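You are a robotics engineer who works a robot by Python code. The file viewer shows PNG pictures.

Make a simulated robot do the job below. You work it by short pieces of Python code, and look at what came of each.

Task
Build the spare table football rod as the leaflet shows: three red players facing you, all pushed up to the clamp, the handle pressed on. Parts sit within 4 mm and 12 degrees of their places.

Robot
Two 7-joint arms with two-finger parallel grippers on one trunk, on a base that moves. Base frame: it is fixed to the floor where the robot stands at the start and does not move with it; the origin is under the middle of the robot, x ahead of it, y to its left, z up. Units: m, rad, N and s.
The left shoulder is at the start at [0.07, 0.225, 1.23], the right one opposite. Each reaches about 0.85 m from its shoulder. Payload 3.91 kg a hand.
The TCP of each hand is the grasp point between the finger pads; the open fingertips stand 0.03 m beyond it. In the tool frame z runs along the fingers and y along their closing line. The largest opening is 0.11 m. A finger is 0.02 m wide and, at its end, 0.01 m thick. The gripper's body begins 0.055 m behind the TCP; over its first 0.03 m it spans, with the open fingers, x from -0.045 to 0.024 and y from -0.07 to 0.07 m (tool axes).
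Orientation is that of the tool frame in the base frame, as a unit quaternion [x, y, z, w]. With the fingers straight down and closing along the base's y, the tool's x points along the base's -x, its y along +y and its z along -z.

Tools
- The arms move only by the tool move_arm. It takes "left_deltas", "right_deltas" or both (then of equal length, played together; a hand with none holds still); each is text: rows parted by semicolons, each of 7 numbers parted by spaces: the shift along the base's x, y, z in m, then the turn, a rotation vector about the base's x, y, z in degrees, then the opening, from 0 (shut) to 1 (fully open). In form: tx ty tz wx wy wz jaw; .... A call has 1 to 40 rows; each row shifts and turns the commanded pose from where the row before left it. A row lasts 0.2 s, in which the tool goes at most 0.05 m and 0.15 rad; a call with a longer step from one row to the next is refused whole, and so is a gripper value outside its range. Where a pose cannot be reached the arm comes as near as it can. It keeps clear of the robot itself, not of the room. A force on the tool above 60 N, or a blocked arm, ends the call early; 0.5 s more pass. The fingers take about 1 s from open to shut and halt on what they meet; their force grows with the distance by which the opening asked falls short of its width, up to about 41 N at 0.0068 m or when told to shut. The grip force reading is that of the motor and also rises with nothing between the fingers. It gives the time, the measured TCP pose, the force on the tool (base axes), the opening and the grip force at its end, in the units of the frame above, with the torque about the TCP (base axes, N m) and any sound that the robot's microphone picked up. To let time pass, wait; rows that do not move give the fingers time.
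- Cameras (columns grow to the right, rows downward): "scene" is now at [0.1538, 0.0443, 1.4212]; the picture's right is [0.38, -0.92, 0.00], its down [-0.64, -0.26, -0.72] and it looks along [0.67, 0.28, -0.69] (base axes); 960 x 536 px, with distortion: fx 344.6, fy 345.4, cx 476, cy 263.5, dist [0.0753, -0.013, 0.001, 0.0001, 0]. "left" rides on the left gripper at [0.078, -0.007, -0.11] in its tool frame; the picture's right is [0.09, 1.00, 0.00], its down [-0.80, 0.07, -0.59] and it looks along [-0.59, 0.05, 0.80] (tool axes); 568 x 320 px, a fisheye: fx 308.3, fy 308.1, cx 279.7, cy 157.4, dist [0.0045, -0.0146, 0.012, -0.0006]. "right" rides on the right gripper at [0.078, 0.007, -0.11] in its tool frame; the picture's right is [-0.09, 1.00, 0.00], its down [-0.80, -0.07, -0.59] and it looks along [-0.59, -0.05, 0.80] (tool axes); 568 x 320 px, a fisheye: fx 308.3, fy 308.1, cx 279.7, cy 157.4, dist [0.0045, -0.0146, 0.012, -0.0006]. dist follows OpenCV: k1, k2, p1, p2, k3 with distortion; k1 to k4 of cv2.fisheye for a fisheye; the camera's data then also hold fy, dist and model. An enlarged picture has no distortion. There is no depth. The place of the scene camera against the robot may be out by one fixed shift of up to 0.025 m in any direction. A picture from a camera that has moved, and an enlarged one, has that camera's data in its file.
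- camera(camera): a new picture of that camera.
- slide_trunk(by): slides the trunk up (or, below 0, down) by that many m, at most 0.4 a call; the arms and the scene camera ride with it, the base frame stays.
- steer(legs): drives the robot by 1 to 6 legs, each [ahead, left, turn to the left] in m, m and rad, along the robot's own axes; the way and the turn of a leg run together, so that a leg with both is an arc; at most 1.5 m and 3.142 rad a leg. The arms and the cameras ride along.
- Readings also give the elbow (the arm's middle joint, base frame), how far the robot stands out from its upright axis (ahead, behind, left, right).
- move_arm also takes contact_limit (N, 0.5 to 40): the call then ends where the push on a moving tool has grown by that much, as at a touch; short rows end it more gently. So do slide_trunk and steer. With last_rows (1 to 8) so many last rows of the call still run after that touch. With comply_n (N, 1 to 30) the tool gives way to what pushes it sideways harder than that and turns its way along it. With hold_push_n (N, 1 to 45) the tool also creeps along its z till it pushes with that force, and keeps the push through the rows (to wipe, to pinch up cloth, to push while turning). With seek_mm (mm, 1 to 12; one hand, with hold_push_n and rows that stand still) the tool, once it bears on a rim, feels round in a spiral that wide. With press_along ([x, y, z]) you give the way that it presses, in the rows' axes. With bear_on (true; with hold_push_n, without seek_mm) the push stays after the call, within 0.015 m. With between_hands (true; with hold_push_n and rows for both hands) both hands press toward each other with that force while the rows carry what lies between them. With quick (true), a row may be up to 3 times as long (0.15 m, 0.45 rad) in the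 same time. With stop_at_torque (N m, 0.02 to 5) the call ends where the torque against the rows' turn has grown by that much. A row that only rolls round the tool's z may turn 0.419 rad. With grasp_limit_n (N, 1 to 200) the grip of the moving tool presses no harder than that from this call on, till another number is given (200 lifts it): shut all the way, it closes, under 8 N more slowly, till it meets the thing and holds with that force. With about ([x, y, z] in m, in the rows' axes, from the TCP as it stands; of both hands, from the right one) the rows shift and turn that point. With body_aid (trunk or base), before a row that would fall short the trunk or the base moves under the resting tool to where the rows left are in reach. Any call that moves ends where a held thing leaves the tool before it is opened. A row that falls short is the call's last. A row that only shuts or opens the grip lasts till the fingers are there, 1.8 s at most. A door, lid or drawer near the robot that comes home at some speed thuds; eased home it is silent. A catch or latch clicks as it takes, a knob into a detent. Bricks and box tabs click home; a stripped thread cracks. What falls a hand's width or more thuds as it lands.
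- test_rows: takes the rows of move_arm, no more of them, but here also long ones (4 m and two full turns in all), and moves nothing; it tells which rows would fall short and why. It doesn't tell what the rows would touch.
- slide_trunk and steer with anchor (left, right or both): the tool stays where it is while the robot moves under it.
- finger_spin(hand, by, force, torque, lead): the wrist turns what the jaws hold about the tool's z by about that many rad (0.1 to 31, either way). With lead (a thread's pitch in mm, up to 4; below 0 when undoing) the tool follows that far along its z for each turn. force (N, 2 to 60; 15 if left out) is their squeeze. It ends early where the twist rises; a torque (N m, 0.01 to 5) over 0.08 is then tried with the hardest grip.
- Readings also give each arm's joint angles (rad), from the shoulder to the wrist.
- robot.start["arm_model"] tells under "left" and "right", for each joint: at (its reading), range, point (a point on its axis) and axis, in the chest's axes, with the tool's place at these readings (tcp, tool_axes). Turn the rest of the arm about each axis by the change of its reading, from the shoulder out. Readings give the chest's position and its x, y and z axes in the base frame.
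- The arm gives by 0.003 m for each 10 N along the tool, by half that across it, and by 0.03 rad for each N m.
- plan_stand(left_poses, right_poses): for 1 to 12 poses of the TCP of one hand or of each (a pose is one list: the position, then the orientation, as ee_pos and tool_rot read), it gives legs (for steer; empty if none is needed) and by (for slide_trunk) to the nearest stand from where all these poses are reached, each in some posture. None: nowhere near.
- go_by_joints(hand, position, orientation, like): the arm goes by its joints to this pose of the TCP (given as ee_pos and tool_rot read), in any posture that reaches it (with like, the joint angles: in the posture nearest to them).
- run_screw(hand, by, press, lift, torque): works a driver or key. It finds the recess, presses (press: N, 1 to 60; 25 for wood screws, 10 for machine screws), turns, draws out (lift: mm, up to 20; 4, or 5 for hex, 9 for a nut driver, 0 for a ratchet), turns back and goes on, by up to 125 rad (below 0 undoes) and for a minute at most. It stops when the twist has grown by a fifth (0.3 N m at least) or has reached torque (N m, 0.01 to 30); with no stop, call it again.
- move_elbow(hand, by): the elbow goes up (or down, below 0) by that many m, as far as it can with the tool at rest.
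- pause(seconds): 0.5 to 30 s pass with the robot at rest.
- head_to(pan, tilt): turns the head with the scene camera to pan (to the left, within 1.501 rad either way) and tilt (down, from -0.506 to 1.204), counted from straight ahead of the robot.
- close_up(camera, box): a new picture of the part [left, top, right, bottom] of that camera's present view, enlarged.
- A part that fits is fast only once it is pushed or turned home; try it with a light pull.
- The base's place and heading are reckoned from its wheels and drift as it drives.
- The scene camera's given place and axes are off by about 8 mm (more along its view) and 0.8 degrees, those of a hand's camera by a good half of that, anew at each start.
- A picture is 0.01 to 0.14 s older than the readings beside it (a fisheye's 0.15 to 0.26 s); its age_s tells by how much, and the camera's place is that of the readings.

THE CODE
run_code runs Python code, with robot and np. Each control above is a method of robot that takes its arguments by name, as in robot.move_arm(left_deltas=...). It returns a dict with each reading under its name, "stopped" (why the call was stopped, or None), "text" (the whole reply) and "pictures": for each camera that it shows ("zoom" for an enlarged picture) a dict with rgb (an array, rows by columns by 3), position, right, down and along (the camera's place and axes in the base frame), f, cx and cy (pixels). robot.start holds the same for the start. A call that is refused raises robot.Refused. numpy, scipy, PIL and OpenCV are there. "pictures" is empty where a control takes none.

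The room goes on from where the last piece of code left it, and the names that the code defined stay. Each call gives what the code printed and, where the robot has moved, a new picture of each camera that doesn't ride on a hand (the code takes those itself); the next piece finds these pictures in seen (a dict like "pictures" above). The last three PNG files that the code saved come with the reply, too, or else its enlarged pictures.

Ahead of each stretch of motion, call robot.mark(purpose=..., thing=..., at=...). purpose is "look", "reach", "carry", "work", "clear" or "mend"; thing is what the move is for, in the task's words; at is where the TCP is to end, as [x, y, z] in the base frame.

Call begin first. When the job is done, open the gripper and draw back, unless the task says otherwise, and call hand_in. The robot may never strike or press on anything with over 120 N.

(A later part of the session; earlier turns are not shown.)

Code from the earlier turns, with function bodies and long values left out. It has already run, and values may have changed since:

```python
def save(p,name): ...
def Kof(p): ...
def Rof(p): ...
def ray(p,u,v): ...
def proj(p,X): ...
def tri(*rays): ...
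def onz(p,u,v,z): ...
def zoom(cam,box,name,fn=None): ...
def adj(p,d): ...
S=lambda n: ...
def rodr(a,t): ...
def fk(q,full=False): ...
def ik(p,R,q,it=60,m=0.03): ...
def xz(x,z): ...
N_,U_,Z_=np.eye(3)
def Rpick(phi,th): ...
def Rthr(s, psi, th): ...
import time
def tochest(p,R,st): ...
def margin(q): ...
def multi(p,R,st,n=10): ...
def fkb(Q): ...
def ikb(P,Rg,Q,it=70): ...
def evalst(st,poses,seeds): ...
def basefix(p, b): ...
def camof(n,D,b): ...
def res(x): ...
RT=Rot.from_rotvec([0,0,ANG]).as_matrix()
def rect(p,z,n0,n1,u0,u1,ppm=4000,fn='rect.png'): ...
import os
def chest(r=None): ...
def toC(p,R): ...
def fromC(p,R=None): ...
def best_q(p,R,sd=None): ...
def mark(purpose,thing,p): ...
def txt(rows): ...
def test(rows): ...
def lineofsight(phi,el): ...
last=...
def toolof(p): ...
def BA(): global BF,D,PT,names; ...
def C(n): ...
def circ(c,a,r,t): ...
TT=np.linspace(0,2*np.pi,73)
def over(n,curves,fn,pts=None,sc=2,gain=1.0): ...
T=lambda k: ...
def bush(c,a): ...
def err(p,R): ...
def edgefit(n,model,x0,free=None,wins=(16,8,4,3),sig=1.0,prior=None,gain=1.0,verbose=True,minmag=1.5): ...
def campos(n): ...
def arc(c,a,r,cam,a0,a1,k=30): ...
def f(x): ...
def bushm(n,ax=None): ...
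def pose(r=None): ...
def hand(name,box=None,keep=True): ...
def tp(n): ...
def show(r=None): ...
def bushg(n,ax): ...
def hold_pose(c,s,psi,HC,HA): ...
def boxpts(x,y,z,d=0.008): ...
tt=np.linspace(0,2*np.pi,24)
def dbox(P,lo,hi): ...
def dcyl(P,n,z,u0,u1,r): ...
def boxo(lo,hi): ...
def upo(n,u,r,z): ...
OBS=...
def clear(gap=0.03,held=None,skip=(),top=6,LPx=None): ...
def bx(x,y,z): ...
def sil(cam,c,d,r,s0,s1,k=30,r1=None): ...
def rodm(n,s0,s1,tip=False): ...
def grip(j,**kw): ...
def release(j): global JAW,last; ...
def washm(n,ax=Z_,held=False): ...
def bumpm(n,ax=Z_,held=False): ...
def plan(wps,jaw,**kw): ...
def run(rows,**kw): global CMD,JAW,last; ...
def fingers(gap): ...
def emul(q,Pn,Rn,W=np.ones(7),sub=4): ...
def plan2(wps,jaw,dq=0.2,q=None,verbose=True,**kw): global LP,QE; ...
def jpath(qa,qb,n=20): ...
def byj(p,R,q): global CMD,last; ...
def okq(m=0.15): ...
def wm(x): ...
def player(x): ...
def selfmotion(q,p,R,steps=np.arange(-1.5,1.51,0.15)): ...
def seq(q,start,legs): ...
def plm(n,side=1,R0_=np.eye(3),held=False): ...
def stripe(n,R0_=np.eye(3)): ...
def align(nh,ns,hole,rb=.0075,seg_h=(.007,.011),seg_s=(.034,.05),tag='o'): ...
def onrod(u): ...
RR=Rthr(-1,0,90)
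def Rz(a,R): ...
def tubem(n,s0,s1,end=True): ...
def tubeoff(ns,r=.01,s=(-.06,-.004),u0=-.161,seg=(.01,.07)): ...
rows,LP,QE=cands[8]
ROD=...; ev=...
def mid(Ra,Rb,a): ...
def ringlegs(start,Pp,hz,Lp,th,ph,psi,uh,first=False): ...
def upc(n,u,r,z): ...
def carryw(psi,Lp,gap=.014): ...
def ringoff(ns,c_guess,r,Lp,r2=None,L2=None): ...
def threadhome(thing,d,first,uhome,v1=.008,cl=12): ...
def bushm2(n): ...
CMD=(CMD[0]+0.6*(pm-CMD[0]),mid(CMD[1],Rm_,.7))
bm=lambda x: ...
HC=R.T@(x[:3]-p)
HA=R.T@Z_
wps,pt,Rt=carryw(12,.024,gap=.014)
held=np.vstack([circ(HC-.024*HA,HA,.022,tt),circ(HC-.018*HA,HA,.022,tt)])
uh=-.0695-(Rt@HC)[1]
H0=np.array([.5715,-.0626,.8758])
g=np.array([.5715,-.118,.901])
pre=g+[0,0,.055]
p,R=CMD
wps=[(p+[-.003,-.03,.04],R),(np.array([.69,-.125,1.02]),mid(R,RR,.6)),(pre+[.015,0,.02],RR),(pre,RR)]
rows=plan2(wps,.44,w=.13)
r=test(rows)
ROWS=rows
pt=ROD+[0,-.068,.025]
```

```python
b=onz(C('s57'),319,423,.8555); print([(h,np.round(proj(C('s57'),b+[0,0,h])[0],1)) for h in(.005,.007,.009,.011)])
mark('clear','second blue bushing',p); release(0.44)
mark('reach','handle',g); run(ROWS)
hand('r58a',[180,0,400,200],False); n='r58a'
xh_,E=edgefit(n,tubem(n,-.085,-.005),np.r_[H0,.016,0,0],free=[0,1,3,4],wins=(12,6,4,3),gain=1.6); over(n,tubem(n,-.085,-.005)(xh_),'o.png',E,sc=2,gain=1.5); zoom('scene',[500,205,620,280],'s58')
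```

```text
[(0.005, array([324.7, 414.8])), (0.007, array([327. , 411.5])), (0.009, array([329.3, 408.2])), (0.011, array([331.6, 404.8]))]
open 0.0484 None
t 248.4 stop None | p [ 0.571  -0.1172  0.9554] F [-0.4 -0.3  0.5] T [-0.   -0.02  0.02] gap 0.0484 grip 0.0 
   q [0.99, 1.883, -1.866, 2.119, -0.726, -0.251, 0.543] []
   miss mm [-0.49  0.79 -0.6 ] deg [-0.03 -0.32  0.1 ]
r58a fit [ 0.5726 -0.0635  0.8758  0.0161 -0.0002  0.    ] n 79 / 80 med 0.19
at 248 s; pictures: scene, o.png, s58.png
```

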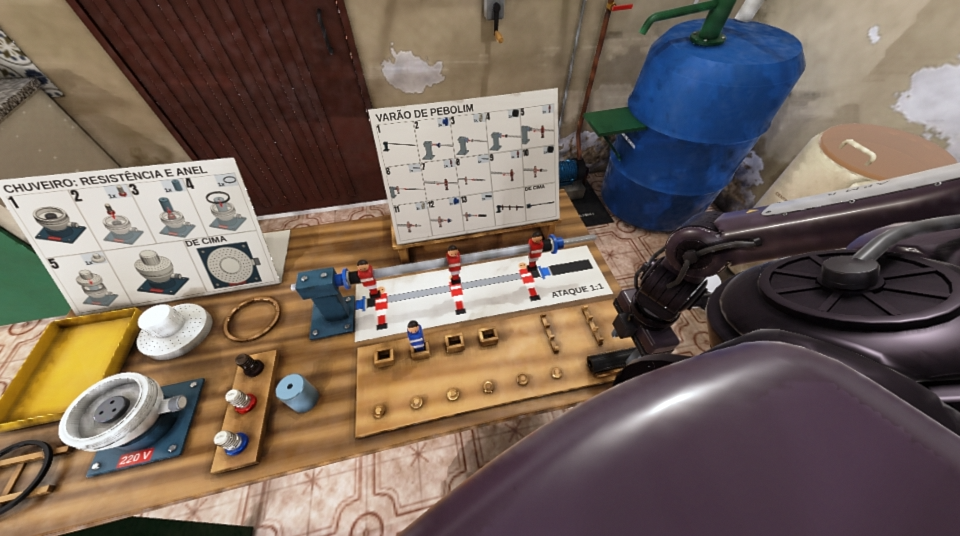

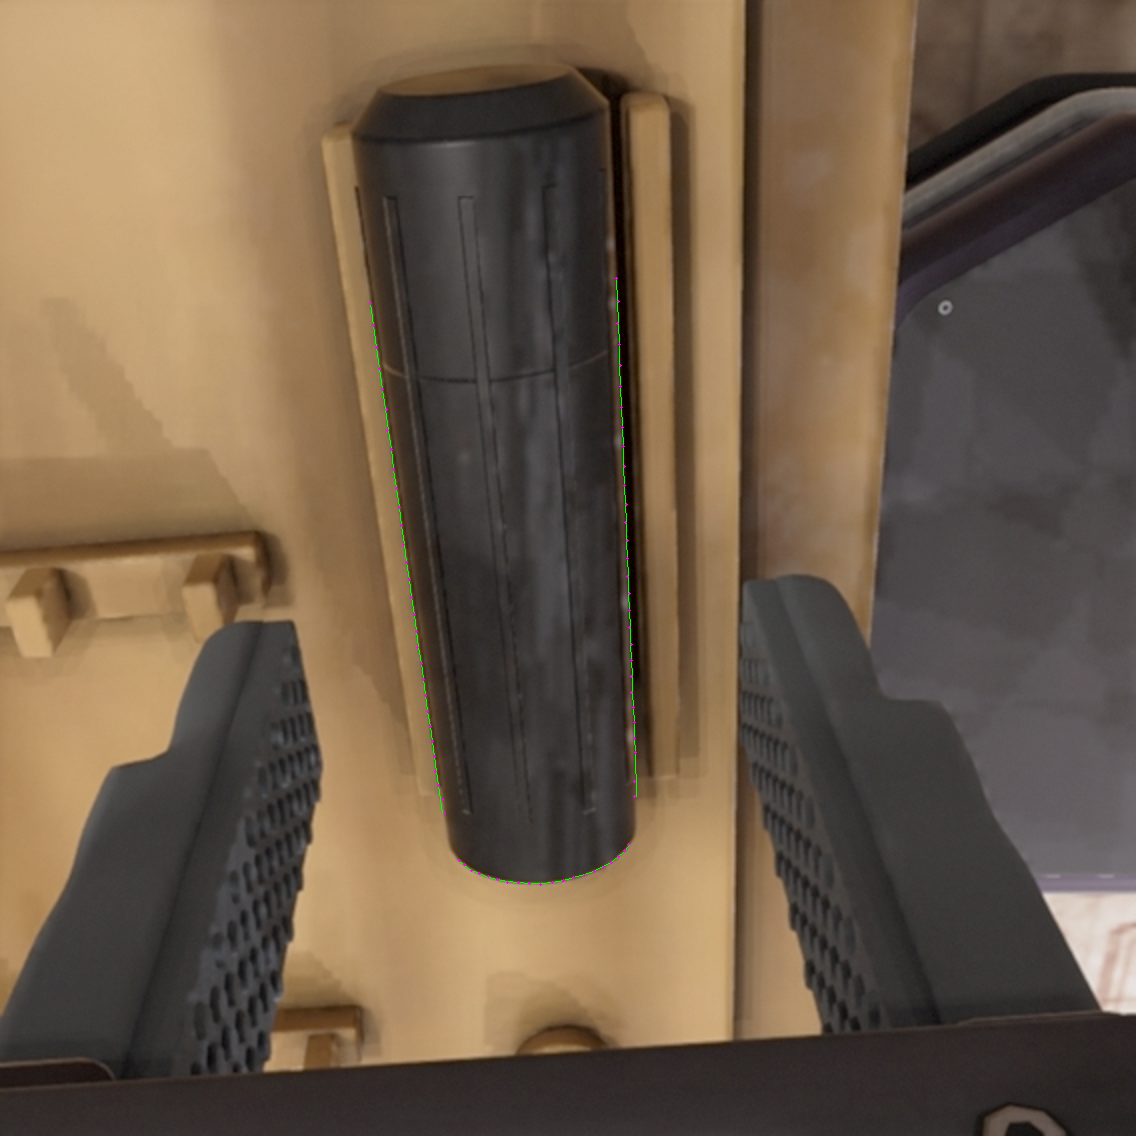

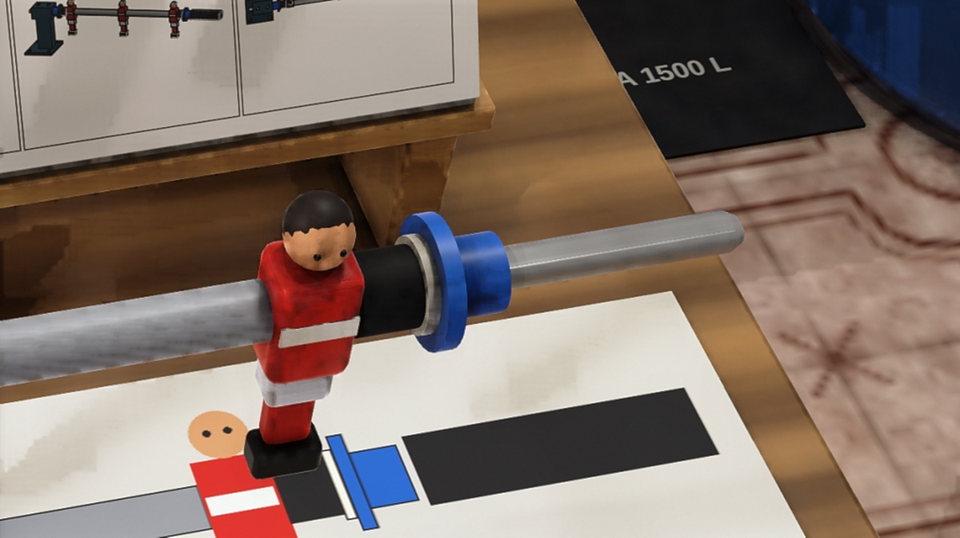

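```python
H0=np.array([.5722,-.0632,.8756]); g=np.array([.5724,-.118,.9005])
rows=plan2([(g+[0,0,.012],RR)],.44,v=.015); rows=np.vstack([rows[:-1],rows[-1:]]); 
rows=plan2([(g,RR)],.44,v=.008,ease=False); test(rows); run(rows,contact_limit=5)
p,R=pose(); print('tips at',p[2]-.03)
if p[2]<.9025:
    grip(0,grasp_limit_n=200)
    hand('r59a',[180,0,400,200],False); n='r59a'; p,R=tp(n)
    xa,E=edgefit(n,tubem(n,-.1,-.07,False),np.r_[H0,.016,0,0],free=[0,2],wins=(12,6,4,3),gain=1.6); hz=p[2]-xa[2]; print(hz,p[2]-.8756,xa[0]-p[0]); over(n,tubem(n,-.1,-.07,False)(xa),'o.png',E,sc=1,gain=1.5); hu=H0[1]-p[1]; print(hu)
```

```text
5 rows (2.9 unslowed) end q [ 0.96  1.74 -1.95  2.   -0.61 -0.26  0.55] margins [1.98 0.72 0.62 0.42 0.75 1.75 2.45]
7 rows (6.9 unslowed) end q [ 0.95  1.7  -1.97  1.97 -0.57 -0.26  0.55] margins [1.98 0.72 0.6  0.42 0.75 1.75 2.45]
7 rows: every row is in reach
t 251.5 stop stopped in row 7 (right hand): the force on the tool changed by as much as was asked; the commanded pose now lies on the row's line, as far along as the tool got | p [ 0.573  -0.1176  0.9021] F [-0.4 -0.   0.2] T [-0.01  0.01  0.04] gap 0.0484 grip 0.1 
   q [0.927, 1.719, -1.957, 1.979, -0.559, -0.264, 0.539] []
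   rebased; clock: 251.5
tips at 0.8721
t 252.7 stop None | p [ 0.5714 -0.1181  0.9032] F [-0.4  0.2  0.3] T [0.02 0.06 0.01] gap 0.03 grip 40.7 
   q [0.927, 1.719, -1.953, 1.977, -0.564, -0.262, 0.541] []
   miss mm [-1.62 -0.51  1.1 ] deg [-0.07  0.09 -0.  ]
r59a fit [ 0.5714 -0.0632  0.8777  0.016   0.      0.    ] n 60 / 60 med 0.24
0.025539976128506447 0.027599999999999958 3.253527716440274e-05
0.054890109552346716
at 253 s; pictures: scene, o.png
```

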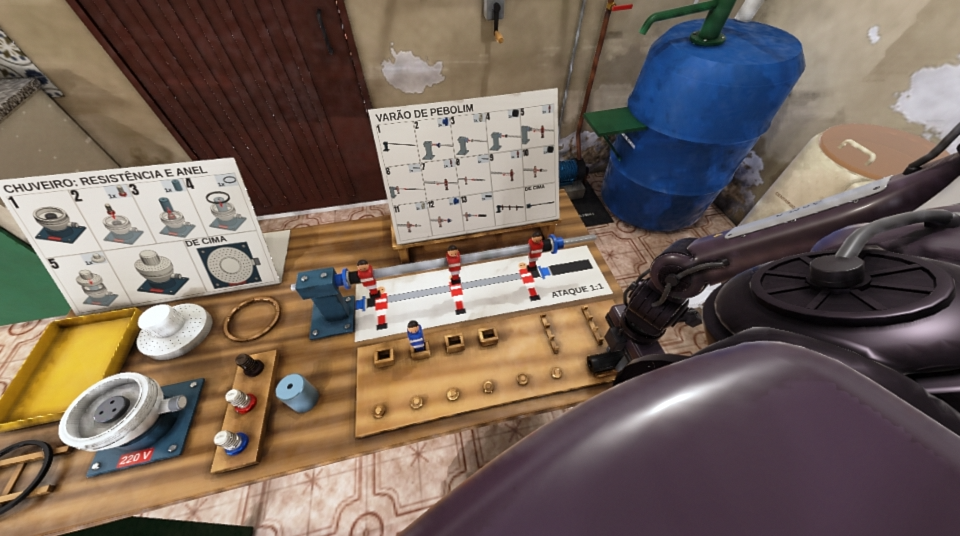

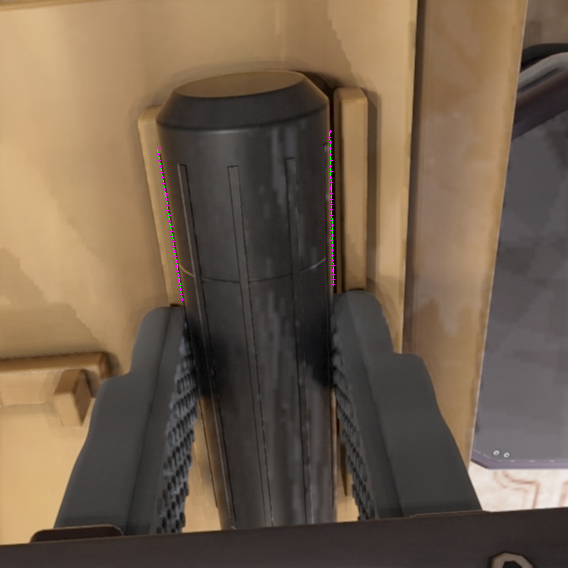

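```python
pm,Rm_=pose(); CMD=(0.5*(pm+CMD[0]),CMD[1]); p,R=CMD; pt=ROD+[0,-.013-hu,.0268]
mark('carry','handle',pt); run(plan2([(p+[0,0,.016],RR)],0,v=.008,ease=False))
for i in range(2):
    hand('r60a',[180,0,400,200],False); n='r60a'; p,R=tp(n)
    xa,E=edgefit(n,tubem(n,-.1,-.07,False),np.r_[p[0],H0[1],p[2]-.026,.016,0,0],free=[0,2],wins=(12,6,4,3),gain=1.6); print(p[2]-xa[2],xa[0]-p[0]); time.sleep(.6)
over(n,tubem(n,-.1,-.07,False)(xa),'o.png',E,sc=1,gain=1.5)
```

```text
3 rows (2.0 unslowed) end q [ 0.95  1.76 -1.92  2.02 -0.62 -0.26  0.55] margins [2.02 0.81 0.62 0.5  0.84 1.74 2.45]
t 253.8 stop None | p [ 0.5726 -0.1182  0.9193] F [ 0.5  0.3 -0.4] T [-0.01 -0.02  0.03] gap 0.03 grip 41.0 
   q [0.937, 1.763, -1.916, 2.014, -0.621, -0.251, 0.543] []
   miss mm [ 0.39 -0.38  0.65] deg [-0.15  0.18  0.26]
r60a fit [ 0.572  -0.0632  0.8965  0.016   0.      0.    ] n 60 / 60 med 0.23
0.022808212129019845 -0.0005210430180125902
r60a fit [ 0.572  -0.0632  0.8965  0.016   0.      0.    ] n 60 / 60 med 0.21
0.02282306602694184 -0.0005258696040193467
at 254 s; pictures: scene, o.png
```

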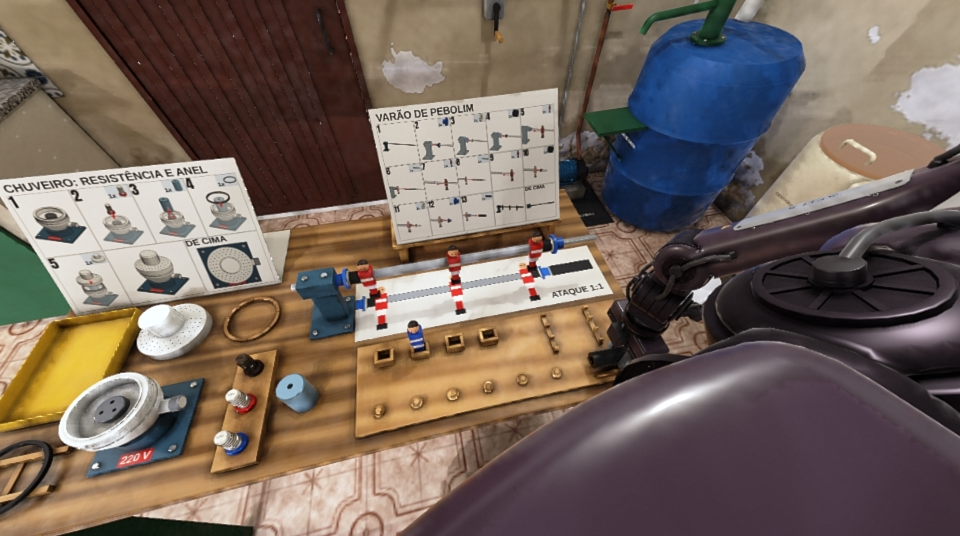

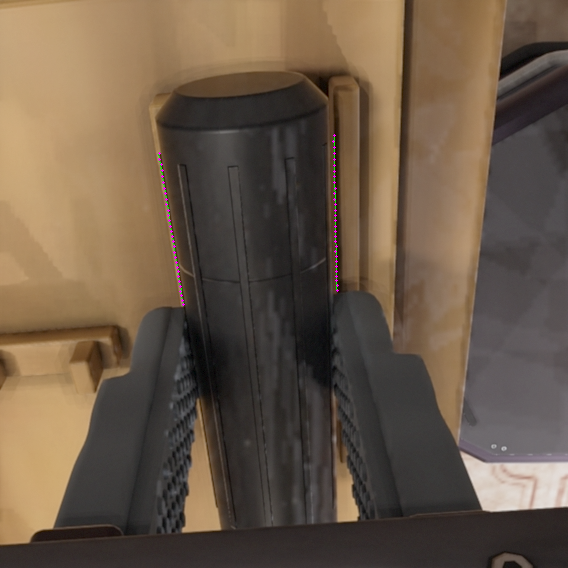

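```python
OBS.pop('h'); p,R=CMD
wps=[(p+[0.005,0,.03],RR),(np.array([.72,-.215,1.0]),RR),(pt+[-.02,-.014,0],RR),(pt,RR)]
heldh=np.vstack([circ([a,0,.027],[1,0,0],.016,tt) for a in np.linspace(-.055,.056,10)])
rows=plan2(wps,0.0,v=.032); clear(0.03,heldh,skip=('board','table'),top=6); r=test(rows)
if 'every row' in r['text'] and okq(0.12):
    run(rows); zoom('scene',[570,205,670,265],'s61'); os.remove('s61.png'); off2,_=tubeoff('s61',r=.016,s=(-.035,-.003),u0=-.161,seg=(.01,.05)); os.rename('o.png','o1.png')
    ns='s61'; xs,E=edgefit(ns,rodm(ns,.01,.05),np.r_[ROD,.007,0,-.0064],free=[2],wins=(20,10,5,3))
    hm=lambda x:[circ(x[:3],U_,.016,TT),circ(x[:3],U_,x[3],TT)]
    xh,E2=edgefit(ns,hm,np.array([ROD[0],-.161,xs[2]+off2/ev[2],.0085]),free=[1,2,3],wins=(10,6,4,3),gain=1.8,minmag=1); over(ns,hm(xh),'o.png',E2,sc=2,gain=1.7); off=(xh[2]-xs[2])*ev[2]; print('face - rod',off*1e3)
    pm,Rm_=pose(); dr=(ROD-pm+[0,0,.0268])*[1,0,1]; print('rod - part by reading',dr*1e3,dr@ev*1e3)
```

```text
12 rows (9.7 unslowed) end q [ 1.15  1.43 -1.51  1.1  -1.22  0.11  0.13] margins [1.82 0.72 0.68 0.46 0.24 1.76 2.45]
clearance: fing/cr 15@0, held/rod 16@12, held/cr 24@0, body/leaf 48@12, back/leaf 58@12, fing/rod 58@12
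12 rows: every row is in reach
t 257.3 stop None | p [ 0.8102 -0.2181  1.0104] F [ 0.6 -0.1 -0.5] T [ 0.06 -0.    0.01] gap 0.03 grip 40.8 
   q [1.075, 1.443, -1.429, 1.098, -1.232, 0.103, 0.112] []
   miss mm [-1.61 -1.18 -0.4 ] deg [-0.06  0.25  0.26]
s61 fit [ 0.8118 -0.149   0.9851  0.007   0.     -0.009 ] n 60 / 60 med 0.33
s61 fit [ 0.8118 -0.161   0.9813  0.016   0.     -0.0192] n 60 / 60 med 0.74
seen direction [0.7735 0.     0.6339] part - rod mm -2.39 tilt deg -0.37
s61 fit [ 0.8118 -0.149   0.985   0.007   0.     -0.0064] n 60 / 60 med 0.37
s61 fit [ 0.8118 -0.1623  0.9815  0.007 ] n 123 / 146 med 0.68
face - rod -2.2080350367184924
rod - part by reading [1.6142 0.     0.4   ] 1.5010012329817808
at 257 s; pictures: scene, o1.png, o.png
```

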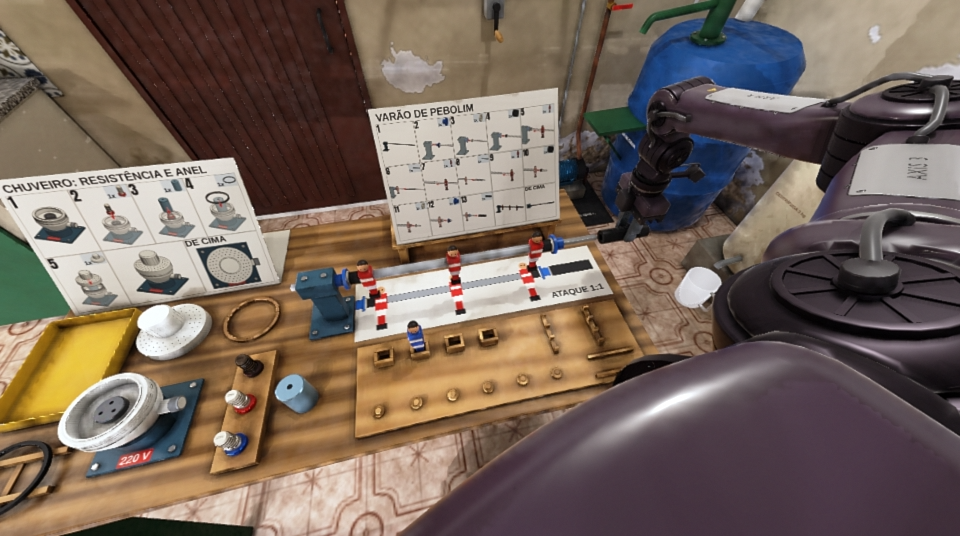

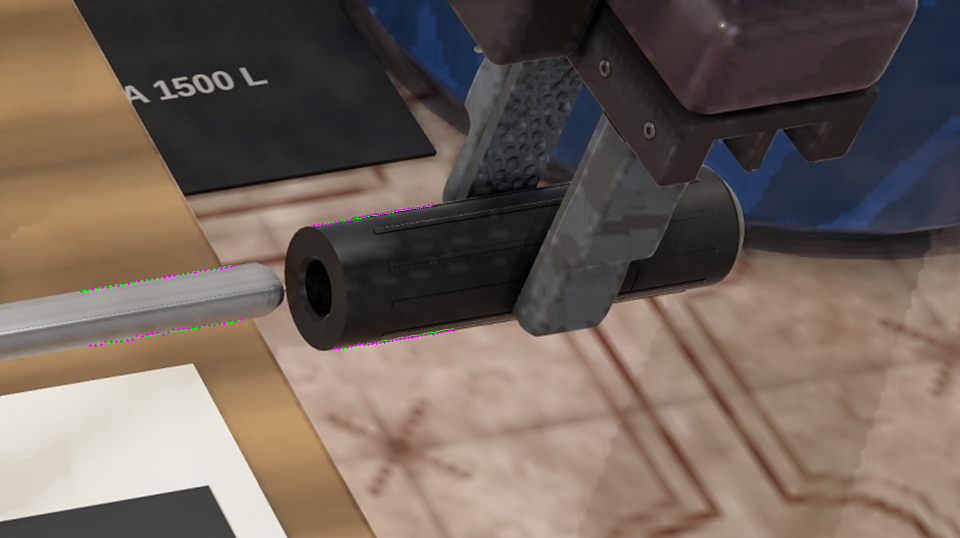

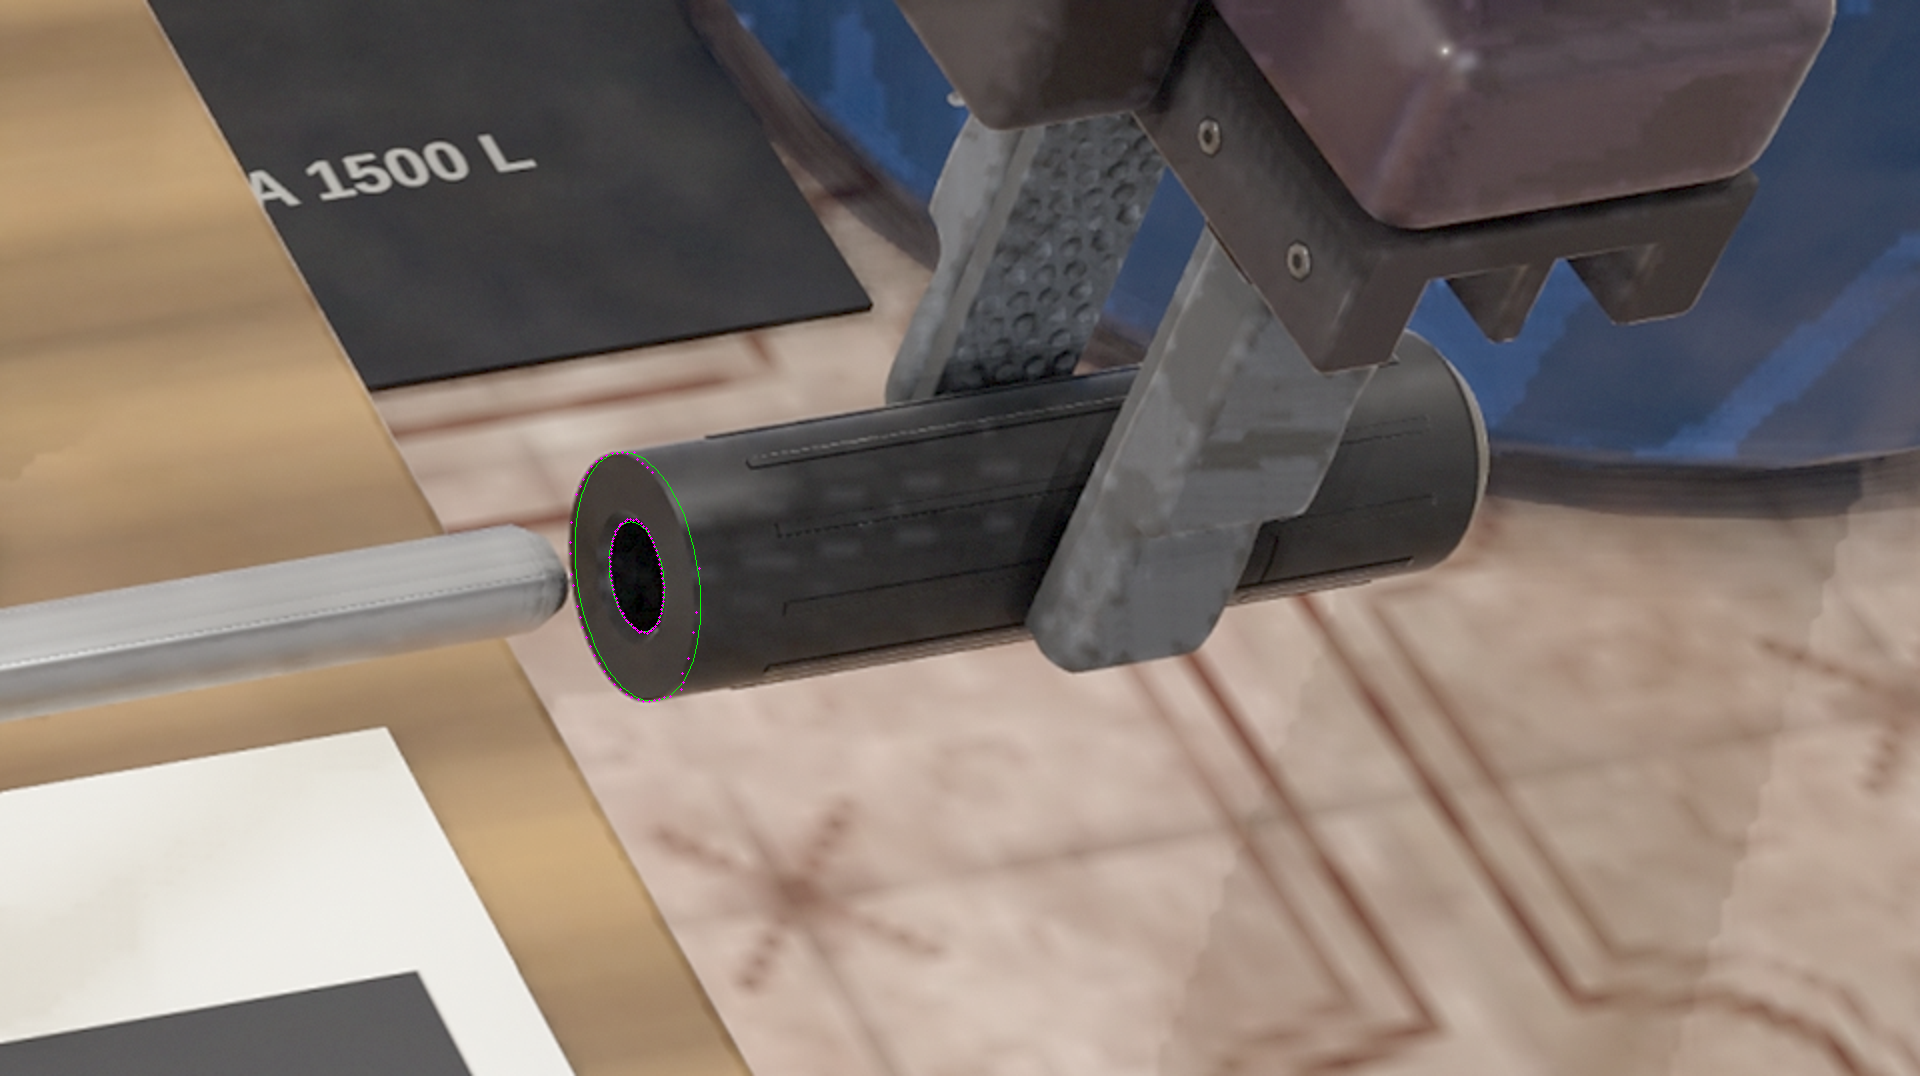

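```python
import inspect
print(CMD)
print(pose())
```

```text
(array([ 0.8118, -0.2169,  1.0108]), array([[ 0., -1.,  0.],
       [-1., -0.,  0.],
       [-0., -0., -1.]]))
(array([ 0.8102, -0.2181,  1.0104]), array([[ 0.0046, -1.    , -0.0044],
       [-1.    , -0.0046, -0.001 ],
       [ 0.001 ,  0.0044, -1.    ]]))
at 257 s; pictures: none, as the robot has not moved
```

```python
p=zoom('scene',[500,205,680,305],'s1')
p=hand('h1')
print(robot.pause(seconds=0.5)['text']) if False else None
print(last['text'])
```

```text
clock: 257.3
left_ee_pos: [0.1582, 0.7476, 1.3778]
left_tool_rot: [-0.311, 0.95, -0.001, 0.0]
left_wrist_force: [-1.3, 0.2, -0.6]
left_torque: [0.0, -0.01, 0.01]
left_finger_gap: 0.1098
left_grip_force: 0.0
left_joint angles: [0.403, 2.478, -0.113, 2.082, -1.454, 0.916, 1.89]
left_elbow: [-0.0824, 0.5658, 1.6178]
right_ee_pos: [0.8363, -0.0675, 1.0104]
right_tool_rot: [0.77, -0.638, -0.001, 0.002]
right_wrist_force: [0.6, 0.0, -0.5]
right_torque: [0.06, 0.01, 0.01]
right_finger_gap: 0.03
right_grip_force: 40.8
right_joint angles: [1.075, 1.443, -1.429, 1.098, -1.232, 0.103, 0.112]
right_elbow: [0.5675, -0.1113, 1.3672]
right joints allow a turn about the tool's z of: [2.793, -3.142]
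trunk travel left (down, up): [-0.889, 0.051]
robot x, y, heading: [0.1633, 0.2369, 0.631]
stands out: [0.427, 0.265, 0.484, 0.738]
chest position: [0.1655, 0.2379, 1.3926]
chest axes: [[0.8076, 0.5897, -0.0024], [-0.5897, 0.8076, 0.0009], [0.0025, 0.0007, 1.0]]
head pan, tilt: [-0.648, 0.901]
at 257 s; pictures: s1.png, h1.png
```

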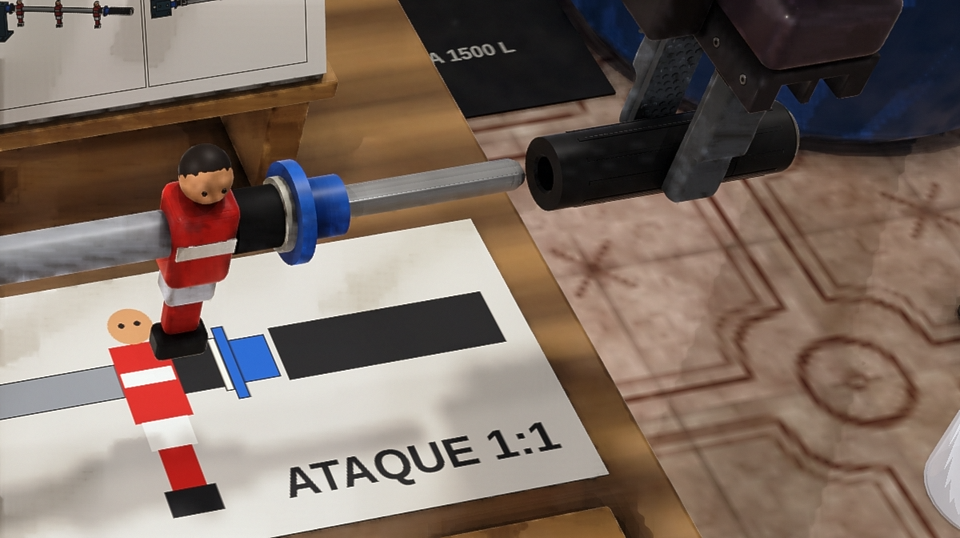

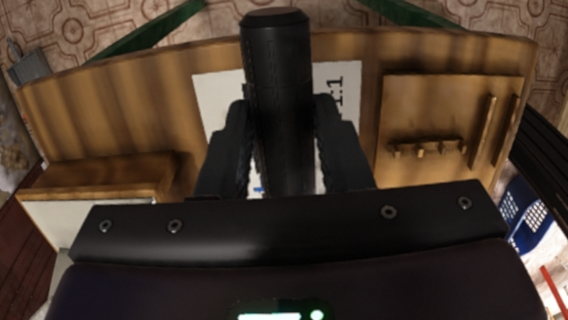

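```python
p,R=CMD
e=p+np.array([0.0006,0.0100,0.0012])
mark('carry','handle',[e[0],-0.127,e[2]])
run(plan2([(e,R)],0.0,v=0.006,ease=False,blend=0),contact_limit=8)
print(pose()[0])
p=zoom('scene',[560,215,650,265],'s2')
```

```text
2 rows (1.7 unslowed) end q [ 1.09  1.44 -1.42  1.13 -1.24  0.08  0.15] margins [1.88 1.12 1.14 1.09 0.22 1.92 2.85]
t 258.0 stop None | p [ 0.8116 -0.2082  1.0121] F [ 0.5 -1.   0.1] T [ 0.01 -0.    0.01] gap 0.03 grip 40.5 
   q [1.079, 1.443, -1.421, 1.129, -1.241, 0.086, 0.141] []
   miss mm [-0.79 -1.27  0.1 ] deg [-0.15  0.18  0.26]
[ 0.8116 -0.2082  1.0121]
at 258 s; pictures: scene, s2.png
```

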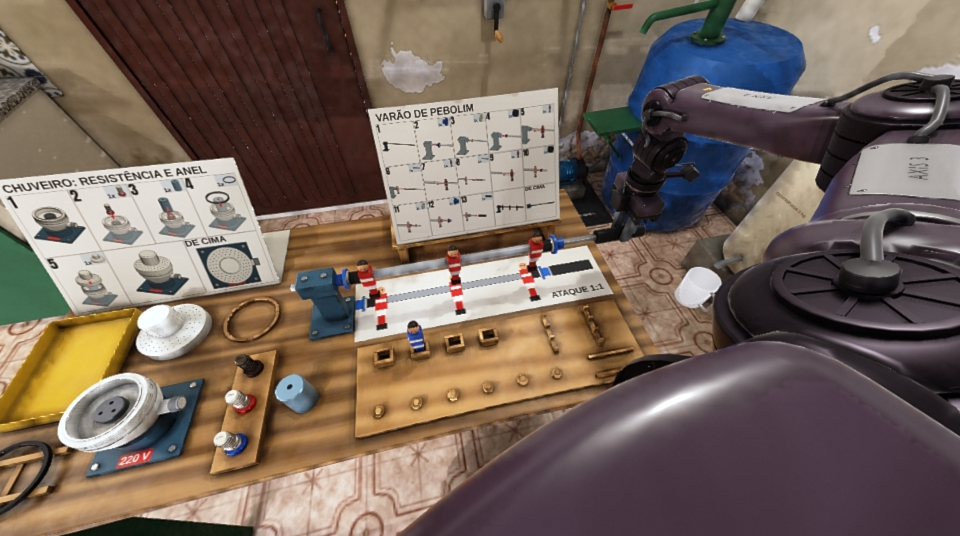

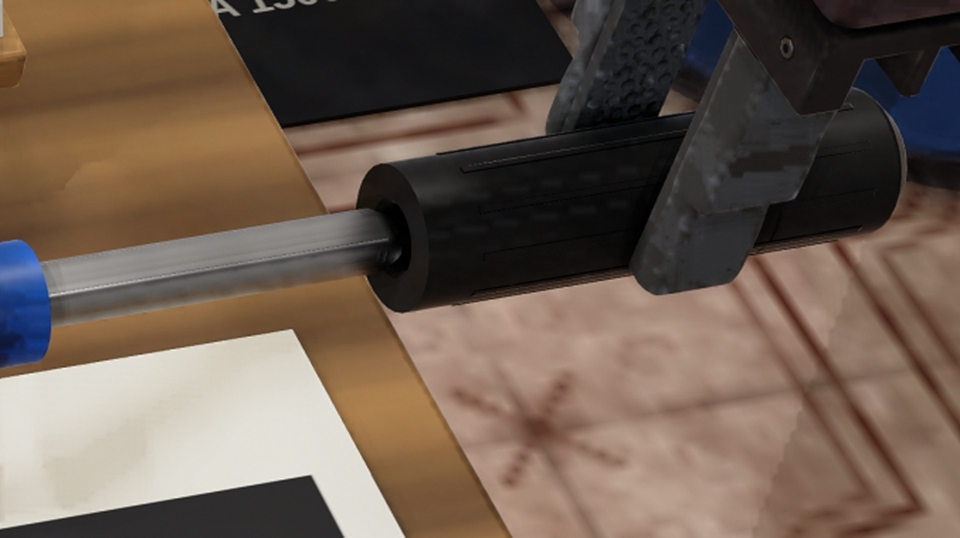

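```python
p,R=CMD
e=p+np.array([0,0.028,0])
run(plan2([(e,R)],0.0,v=0.005,ease=False,blend=0),contact_limit=12)
print(pose()[0], last['text'].split('\n')[0])
p=zoom('scene',[545,215,635,265],'s3')
```

```text
6 rows (5.6 unslowed) end q [ 1.09  1.43 -1.41  1.21 -1.25  0.05  0.23] margins [1.88 1.13 1.15 1.11 0.22 1.93 2.77]
t 259.6 stop None | p [ 0.8122 -0.1791  1.0107] F [-0.7 -0.7  0.8] T [-0.01  0.04  0.02] gap 0.03 grip 41.3 
   q [1.077, 1.431, -1.405, 1.199, -1.248, 0.054, 0.216] []
   miss mm [-0.21 -0.19 -1.3 ] deg [-0.06  0.25  0.26]
[ 0.8122 -0.1791  1.0107] clock: 259.6
at 260 s; pictures: scene, s3.png
```

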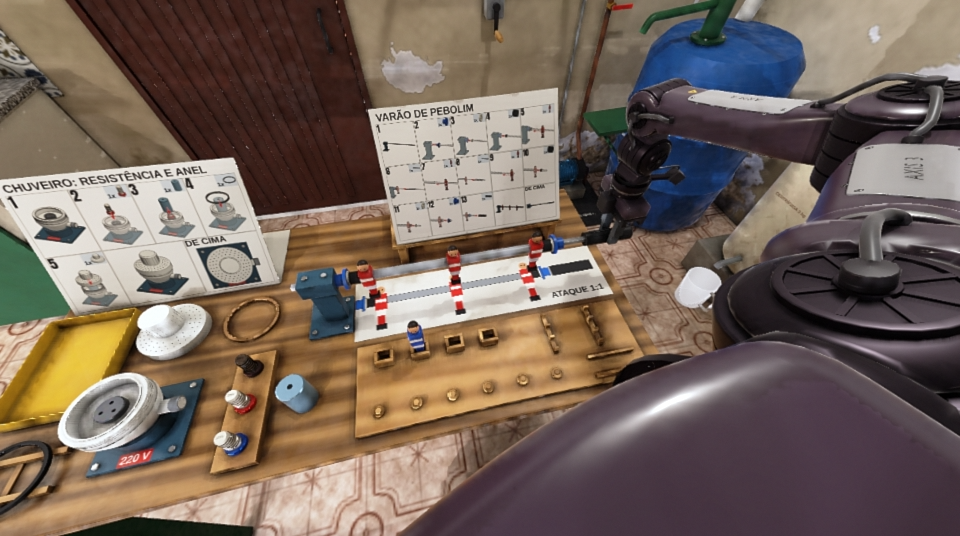

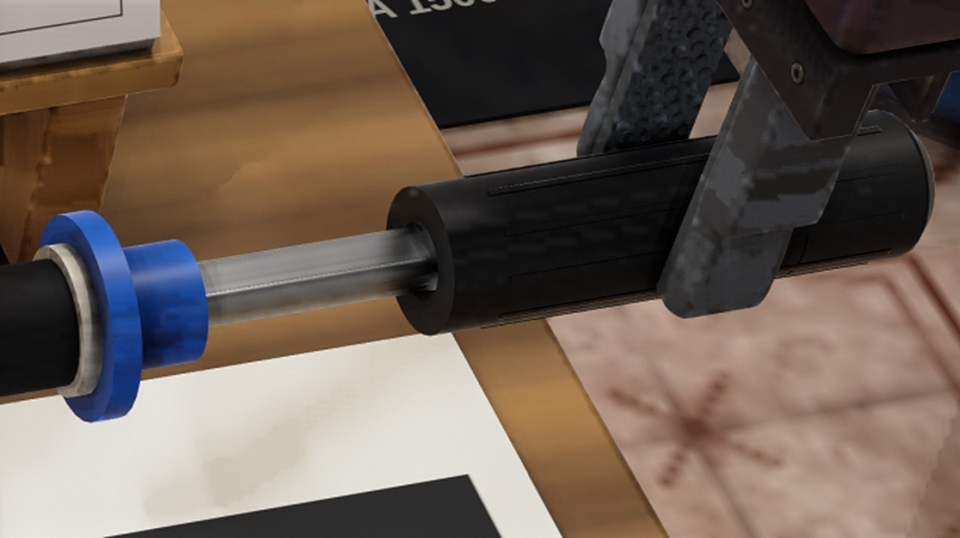

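```python
p,R=CMD
e=np.array([p[0]-0.0001,-0.124,p[2]])
mark('work','press the handle on',[e[0],-0.127,e[2]])
rows=plan2([(e,R)],0.0,v=0.004,ease=False,blend=0); test(rows)
run(rows,contact_limit=12)
print(pose()[0], last['text'])
p=zoom('scene',[530,215,620,265],'s4')
```

```text
14 rows (13.7 unslowed) end q [ 1.09  1.39 -1.39  1.32 -1.27 -0.01  0.37] margins [1.87 1.14 1.17 1.18 0.19 1.97 2.63]
14 rows: every row is in reach
t 262.8 stop None | p [ 0.8119 -0.1287  1.013 ] F [ 0.2 -9.9  4.8] T [-0.08  0.09  0.11] gap 0.03 grip 41.2 
   q [1.194, 1.395, -1.51, 1.312, -1.262, 0.01, 0.365] ['heard: snap']
   miss mm [-0.38 -4.7   1.  ] deg [-0.37  0.44  0.1 ]
[ 0.8119 -0.1287  1.013 ] clock: 262.8
left_ee_pos: [0.1607, 0.7463, 1.3781]
left_tool_rot: [-0.309, 0.951, 0.0, -0.001]
left_wrist_force: [0.5, 0.4, -0.3]
left_torque: [-0.02, 0.01, 0.04]
left_finger_gap: 0.1098
left_grip_force: 0.1
left_joint angles: [0.4, 2.48, -0.112, 2.079, -1.456, 0.918, 1.888]
left_elbow: [-0.0843, 0.5649, 1.6167]
right_ee_pos: [0.8218, 0.0207, 1.013]
right_tool_rot: [0.769, -0.639, 0.0, 0.005]
right_wrist_force: [2.0, -9.7, 4.8]
right_torque: [-0.09, 0.07, 0.11]
right_finger_gap: 0.03
right_grip_force: 41.2
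right_joint angles: [1.194, 1.395, -1.51, 1.312, -1.262, 0.01, 0.365]
right_elbow: [0.5787, -0.0966, 1.3636]
right joints allow a turn about the tool's z of: [2.618, -3.316]
trunk travel left (down, up): [-0.889, 0.051]
robot x, y, heading: [0.1634, 0.2367, 0.631]
stands out: [0.467, 0.265, 0.483, 0.658]
chest position: [0.1662, 0.2368, 1.3921]
chest axes: [[0.8082, 0.5889, -0.0015], [-0.5889, 0.8082, 0.002], [0.0024, -0.0007, 1.0]]
head pan, tilt: [-0.648, 0.901]
heard: snap
at 263 s; pictures: scene, s4.png
```

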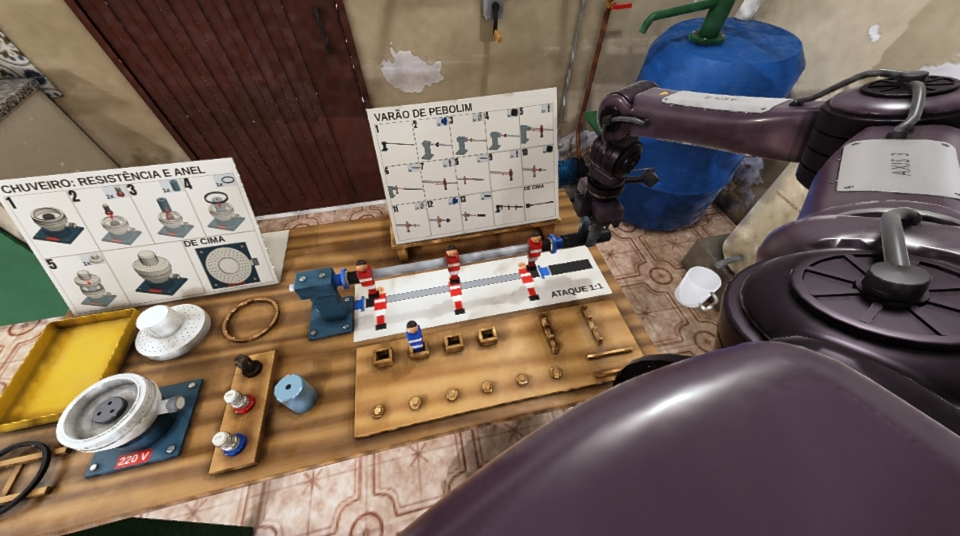

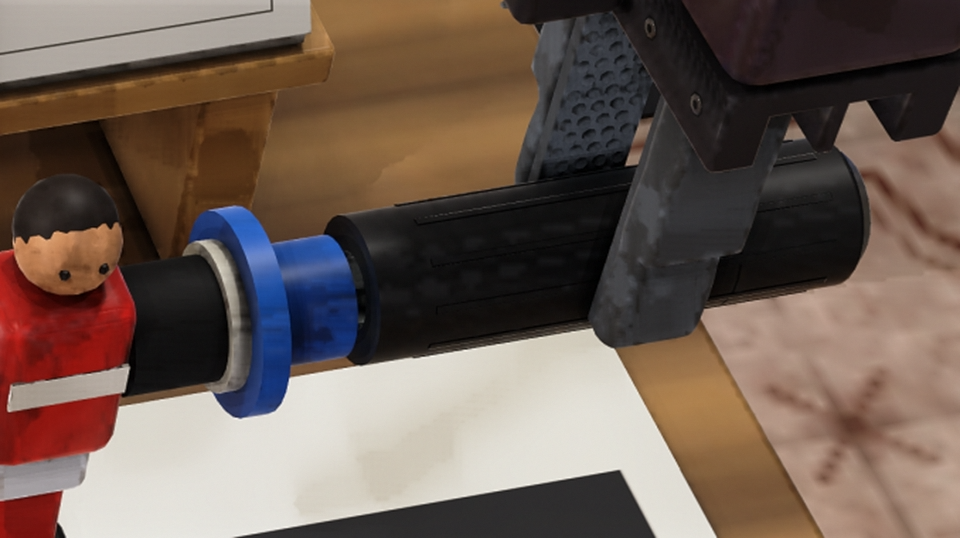

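```python
p=zoom('scene',[545,228,585,252],'s5')
p2=zoom('scene',[528,255,600,290],'s6')
print({k:(v if k!='rgb' else v.shape) for k,v in p.items()})
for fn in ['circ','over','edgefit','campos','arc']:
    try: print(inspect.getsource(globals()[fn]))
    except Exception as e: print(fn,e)
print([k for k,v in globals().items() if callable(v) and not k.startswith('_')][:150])
```

```text
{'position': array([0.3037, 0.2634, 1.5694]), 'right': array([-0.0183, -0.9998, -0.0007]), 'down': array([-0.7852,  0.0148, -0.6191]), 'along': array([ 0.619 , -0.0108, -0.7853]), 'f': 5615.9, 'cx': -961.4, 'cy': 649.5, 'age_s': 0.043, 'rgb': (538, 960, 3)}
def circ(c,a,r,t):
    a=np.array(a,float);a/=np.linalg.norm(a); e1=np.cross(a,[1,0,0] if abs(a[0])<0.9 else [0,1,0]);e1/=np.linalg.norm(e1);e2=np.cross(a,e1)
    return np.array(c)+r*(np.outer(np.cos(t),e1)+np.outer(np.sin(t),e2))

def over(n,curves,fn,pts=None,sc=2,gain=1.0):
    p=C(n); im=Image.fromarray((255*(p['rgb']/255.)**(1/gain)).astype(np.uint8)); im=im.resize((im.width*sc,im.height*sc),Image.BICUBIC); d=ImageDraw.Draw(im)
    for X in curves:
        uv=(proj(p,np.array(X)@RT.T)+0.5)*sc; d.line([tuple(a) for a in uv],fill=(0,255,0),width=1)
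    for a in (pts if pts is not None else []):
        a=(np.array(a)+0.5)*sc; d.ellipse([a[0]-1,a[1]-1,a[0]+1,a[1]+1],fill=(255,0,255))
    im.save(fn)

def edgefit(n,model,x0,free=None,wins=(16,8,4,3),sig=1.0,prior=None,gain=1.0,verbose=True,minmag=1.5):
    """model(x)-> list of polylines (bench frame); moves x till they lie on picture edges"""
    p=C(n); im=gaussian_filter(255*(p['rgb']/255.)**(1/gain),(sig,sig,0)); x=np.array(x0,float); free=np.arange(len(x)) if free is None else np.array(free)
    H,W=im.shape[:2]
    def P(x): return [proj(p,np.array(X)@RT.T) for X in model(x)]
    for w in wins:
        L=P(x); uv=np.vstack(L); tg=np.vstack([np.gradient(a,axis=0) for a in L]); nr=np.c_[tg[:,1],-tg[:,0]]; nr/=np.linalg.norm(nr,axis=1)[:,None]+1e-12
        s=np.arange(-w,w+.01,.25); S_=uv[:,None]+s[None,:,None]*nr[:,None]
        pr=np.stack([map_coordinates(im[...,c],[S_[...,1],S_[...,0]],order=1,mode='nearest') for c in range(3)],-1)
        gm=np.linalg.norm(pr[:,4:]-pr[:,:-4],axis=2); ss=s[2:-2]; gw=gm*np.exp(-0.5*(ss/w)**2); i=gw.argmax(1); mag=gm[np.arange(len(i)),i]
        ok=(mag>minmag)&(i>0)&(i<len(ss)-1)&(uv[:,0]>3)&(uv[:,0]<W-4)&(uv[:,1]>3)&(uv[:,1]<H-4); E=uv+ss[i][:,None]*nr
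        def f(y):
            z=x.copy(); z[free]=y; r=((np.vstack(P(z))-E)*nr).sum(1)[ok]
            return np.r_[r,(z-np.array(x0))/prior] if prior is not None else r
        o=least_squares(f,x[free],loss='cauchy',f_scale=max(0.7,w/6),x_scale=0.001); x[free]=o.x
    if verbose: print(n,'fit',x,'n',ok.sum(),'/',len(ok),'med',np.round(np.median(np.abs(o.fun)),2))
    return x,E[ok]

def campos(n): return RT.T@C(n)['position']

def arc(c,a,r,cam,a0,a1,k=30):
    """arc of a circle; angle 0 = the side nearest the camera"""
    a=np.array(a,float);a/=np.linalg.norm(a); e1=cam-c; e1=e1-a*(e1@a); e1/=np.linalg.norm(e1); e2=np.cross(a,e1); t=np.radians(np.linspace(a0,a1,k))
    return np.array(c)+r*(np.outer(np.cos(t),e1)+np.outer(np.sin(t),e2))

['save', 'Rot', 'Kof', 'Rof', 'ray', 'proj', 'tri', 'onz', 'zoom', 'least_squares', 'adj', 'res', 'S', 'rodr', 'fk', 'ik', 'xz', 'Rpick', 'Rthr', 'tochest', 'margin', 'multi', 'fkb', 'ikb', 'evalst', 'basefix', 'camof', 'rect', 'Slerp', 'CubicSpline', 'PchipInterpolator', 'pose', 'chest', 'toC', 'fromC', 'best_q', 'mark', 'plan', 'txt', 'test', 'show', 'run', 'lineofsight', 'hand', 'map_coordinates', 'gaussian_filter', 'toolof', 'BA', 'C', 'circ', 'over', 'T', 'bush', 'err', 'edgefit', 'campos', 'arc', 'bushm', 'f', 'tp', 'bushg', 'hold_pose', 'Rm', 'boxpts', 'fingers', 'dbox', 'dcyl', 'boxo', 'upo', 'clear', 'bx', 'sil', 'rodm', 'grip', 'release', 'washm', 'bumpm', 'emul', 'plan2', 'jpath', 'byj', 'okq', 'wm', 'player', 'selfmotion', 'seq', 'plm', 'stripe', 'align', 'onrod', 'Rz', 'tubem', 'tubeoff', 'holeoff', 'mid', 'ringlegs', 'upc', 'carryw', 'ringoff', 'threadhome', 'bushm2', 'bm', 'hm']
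at 263 s; pictures: s5.png, s6.png
```

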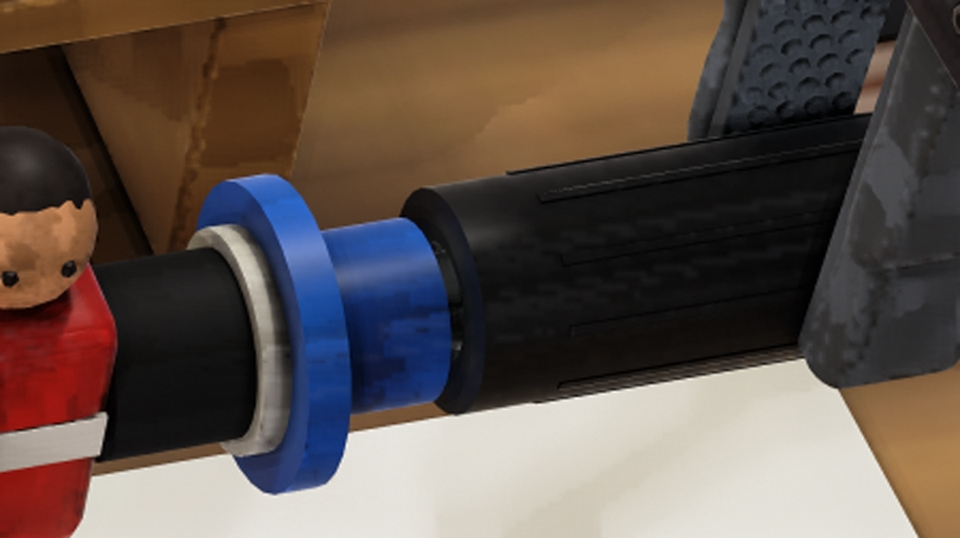

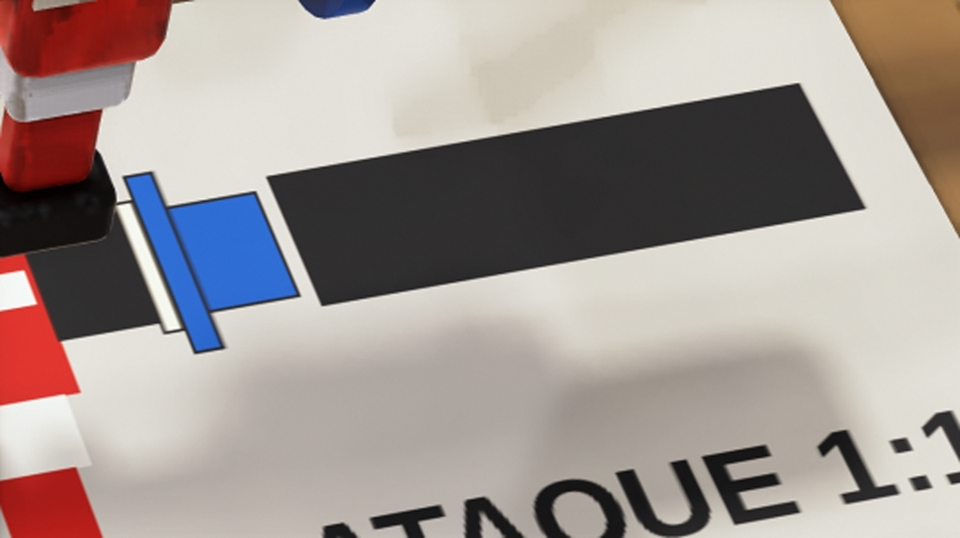

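```python
n='s5'; cam=campos(n)
def m(x):
    c=np.array([x[0],0,x[1]])
    return [arc(c+x[2]*U_,U_,x[3],cam,-70,70,30), arc(c+x[4]*U_,U_,x[5],cam,-70,70,30)]+sil(cam,c+x[2]*U_,U_,x[3],0.002,0.012)+sil(cam,c+x[4]*U_,U_,x[5],-0.012,-0.003)
x0=np.array([ROD[0],ROD[2],-0.069,0.013,-0.0735,0.016])
over(n,m(x0),'o0.png',sc=1,gain=2)
x,E=edgefit(n,m,x0,free=[1,2,3,4,5],wins=(20,10,5,3),gain=2.2,minmag=0.8)
over(n,m(x),'o.png',E,sc=1,gain=2)
print(x, 'gap mm',(x[2]-x[4])*1e3)
# drawing
P6=C('s6')
def onb(px,z): 
    return RT.T@onz(P6,px,z)
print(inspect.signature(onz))
```

```text
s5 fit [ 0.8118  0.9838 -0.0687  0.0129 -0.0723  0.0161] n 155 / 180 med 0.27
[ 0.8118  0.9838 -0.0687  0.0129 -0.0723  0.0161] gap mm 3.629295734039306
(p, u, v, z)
at 263 s; pictures: o0.png, o.png
```

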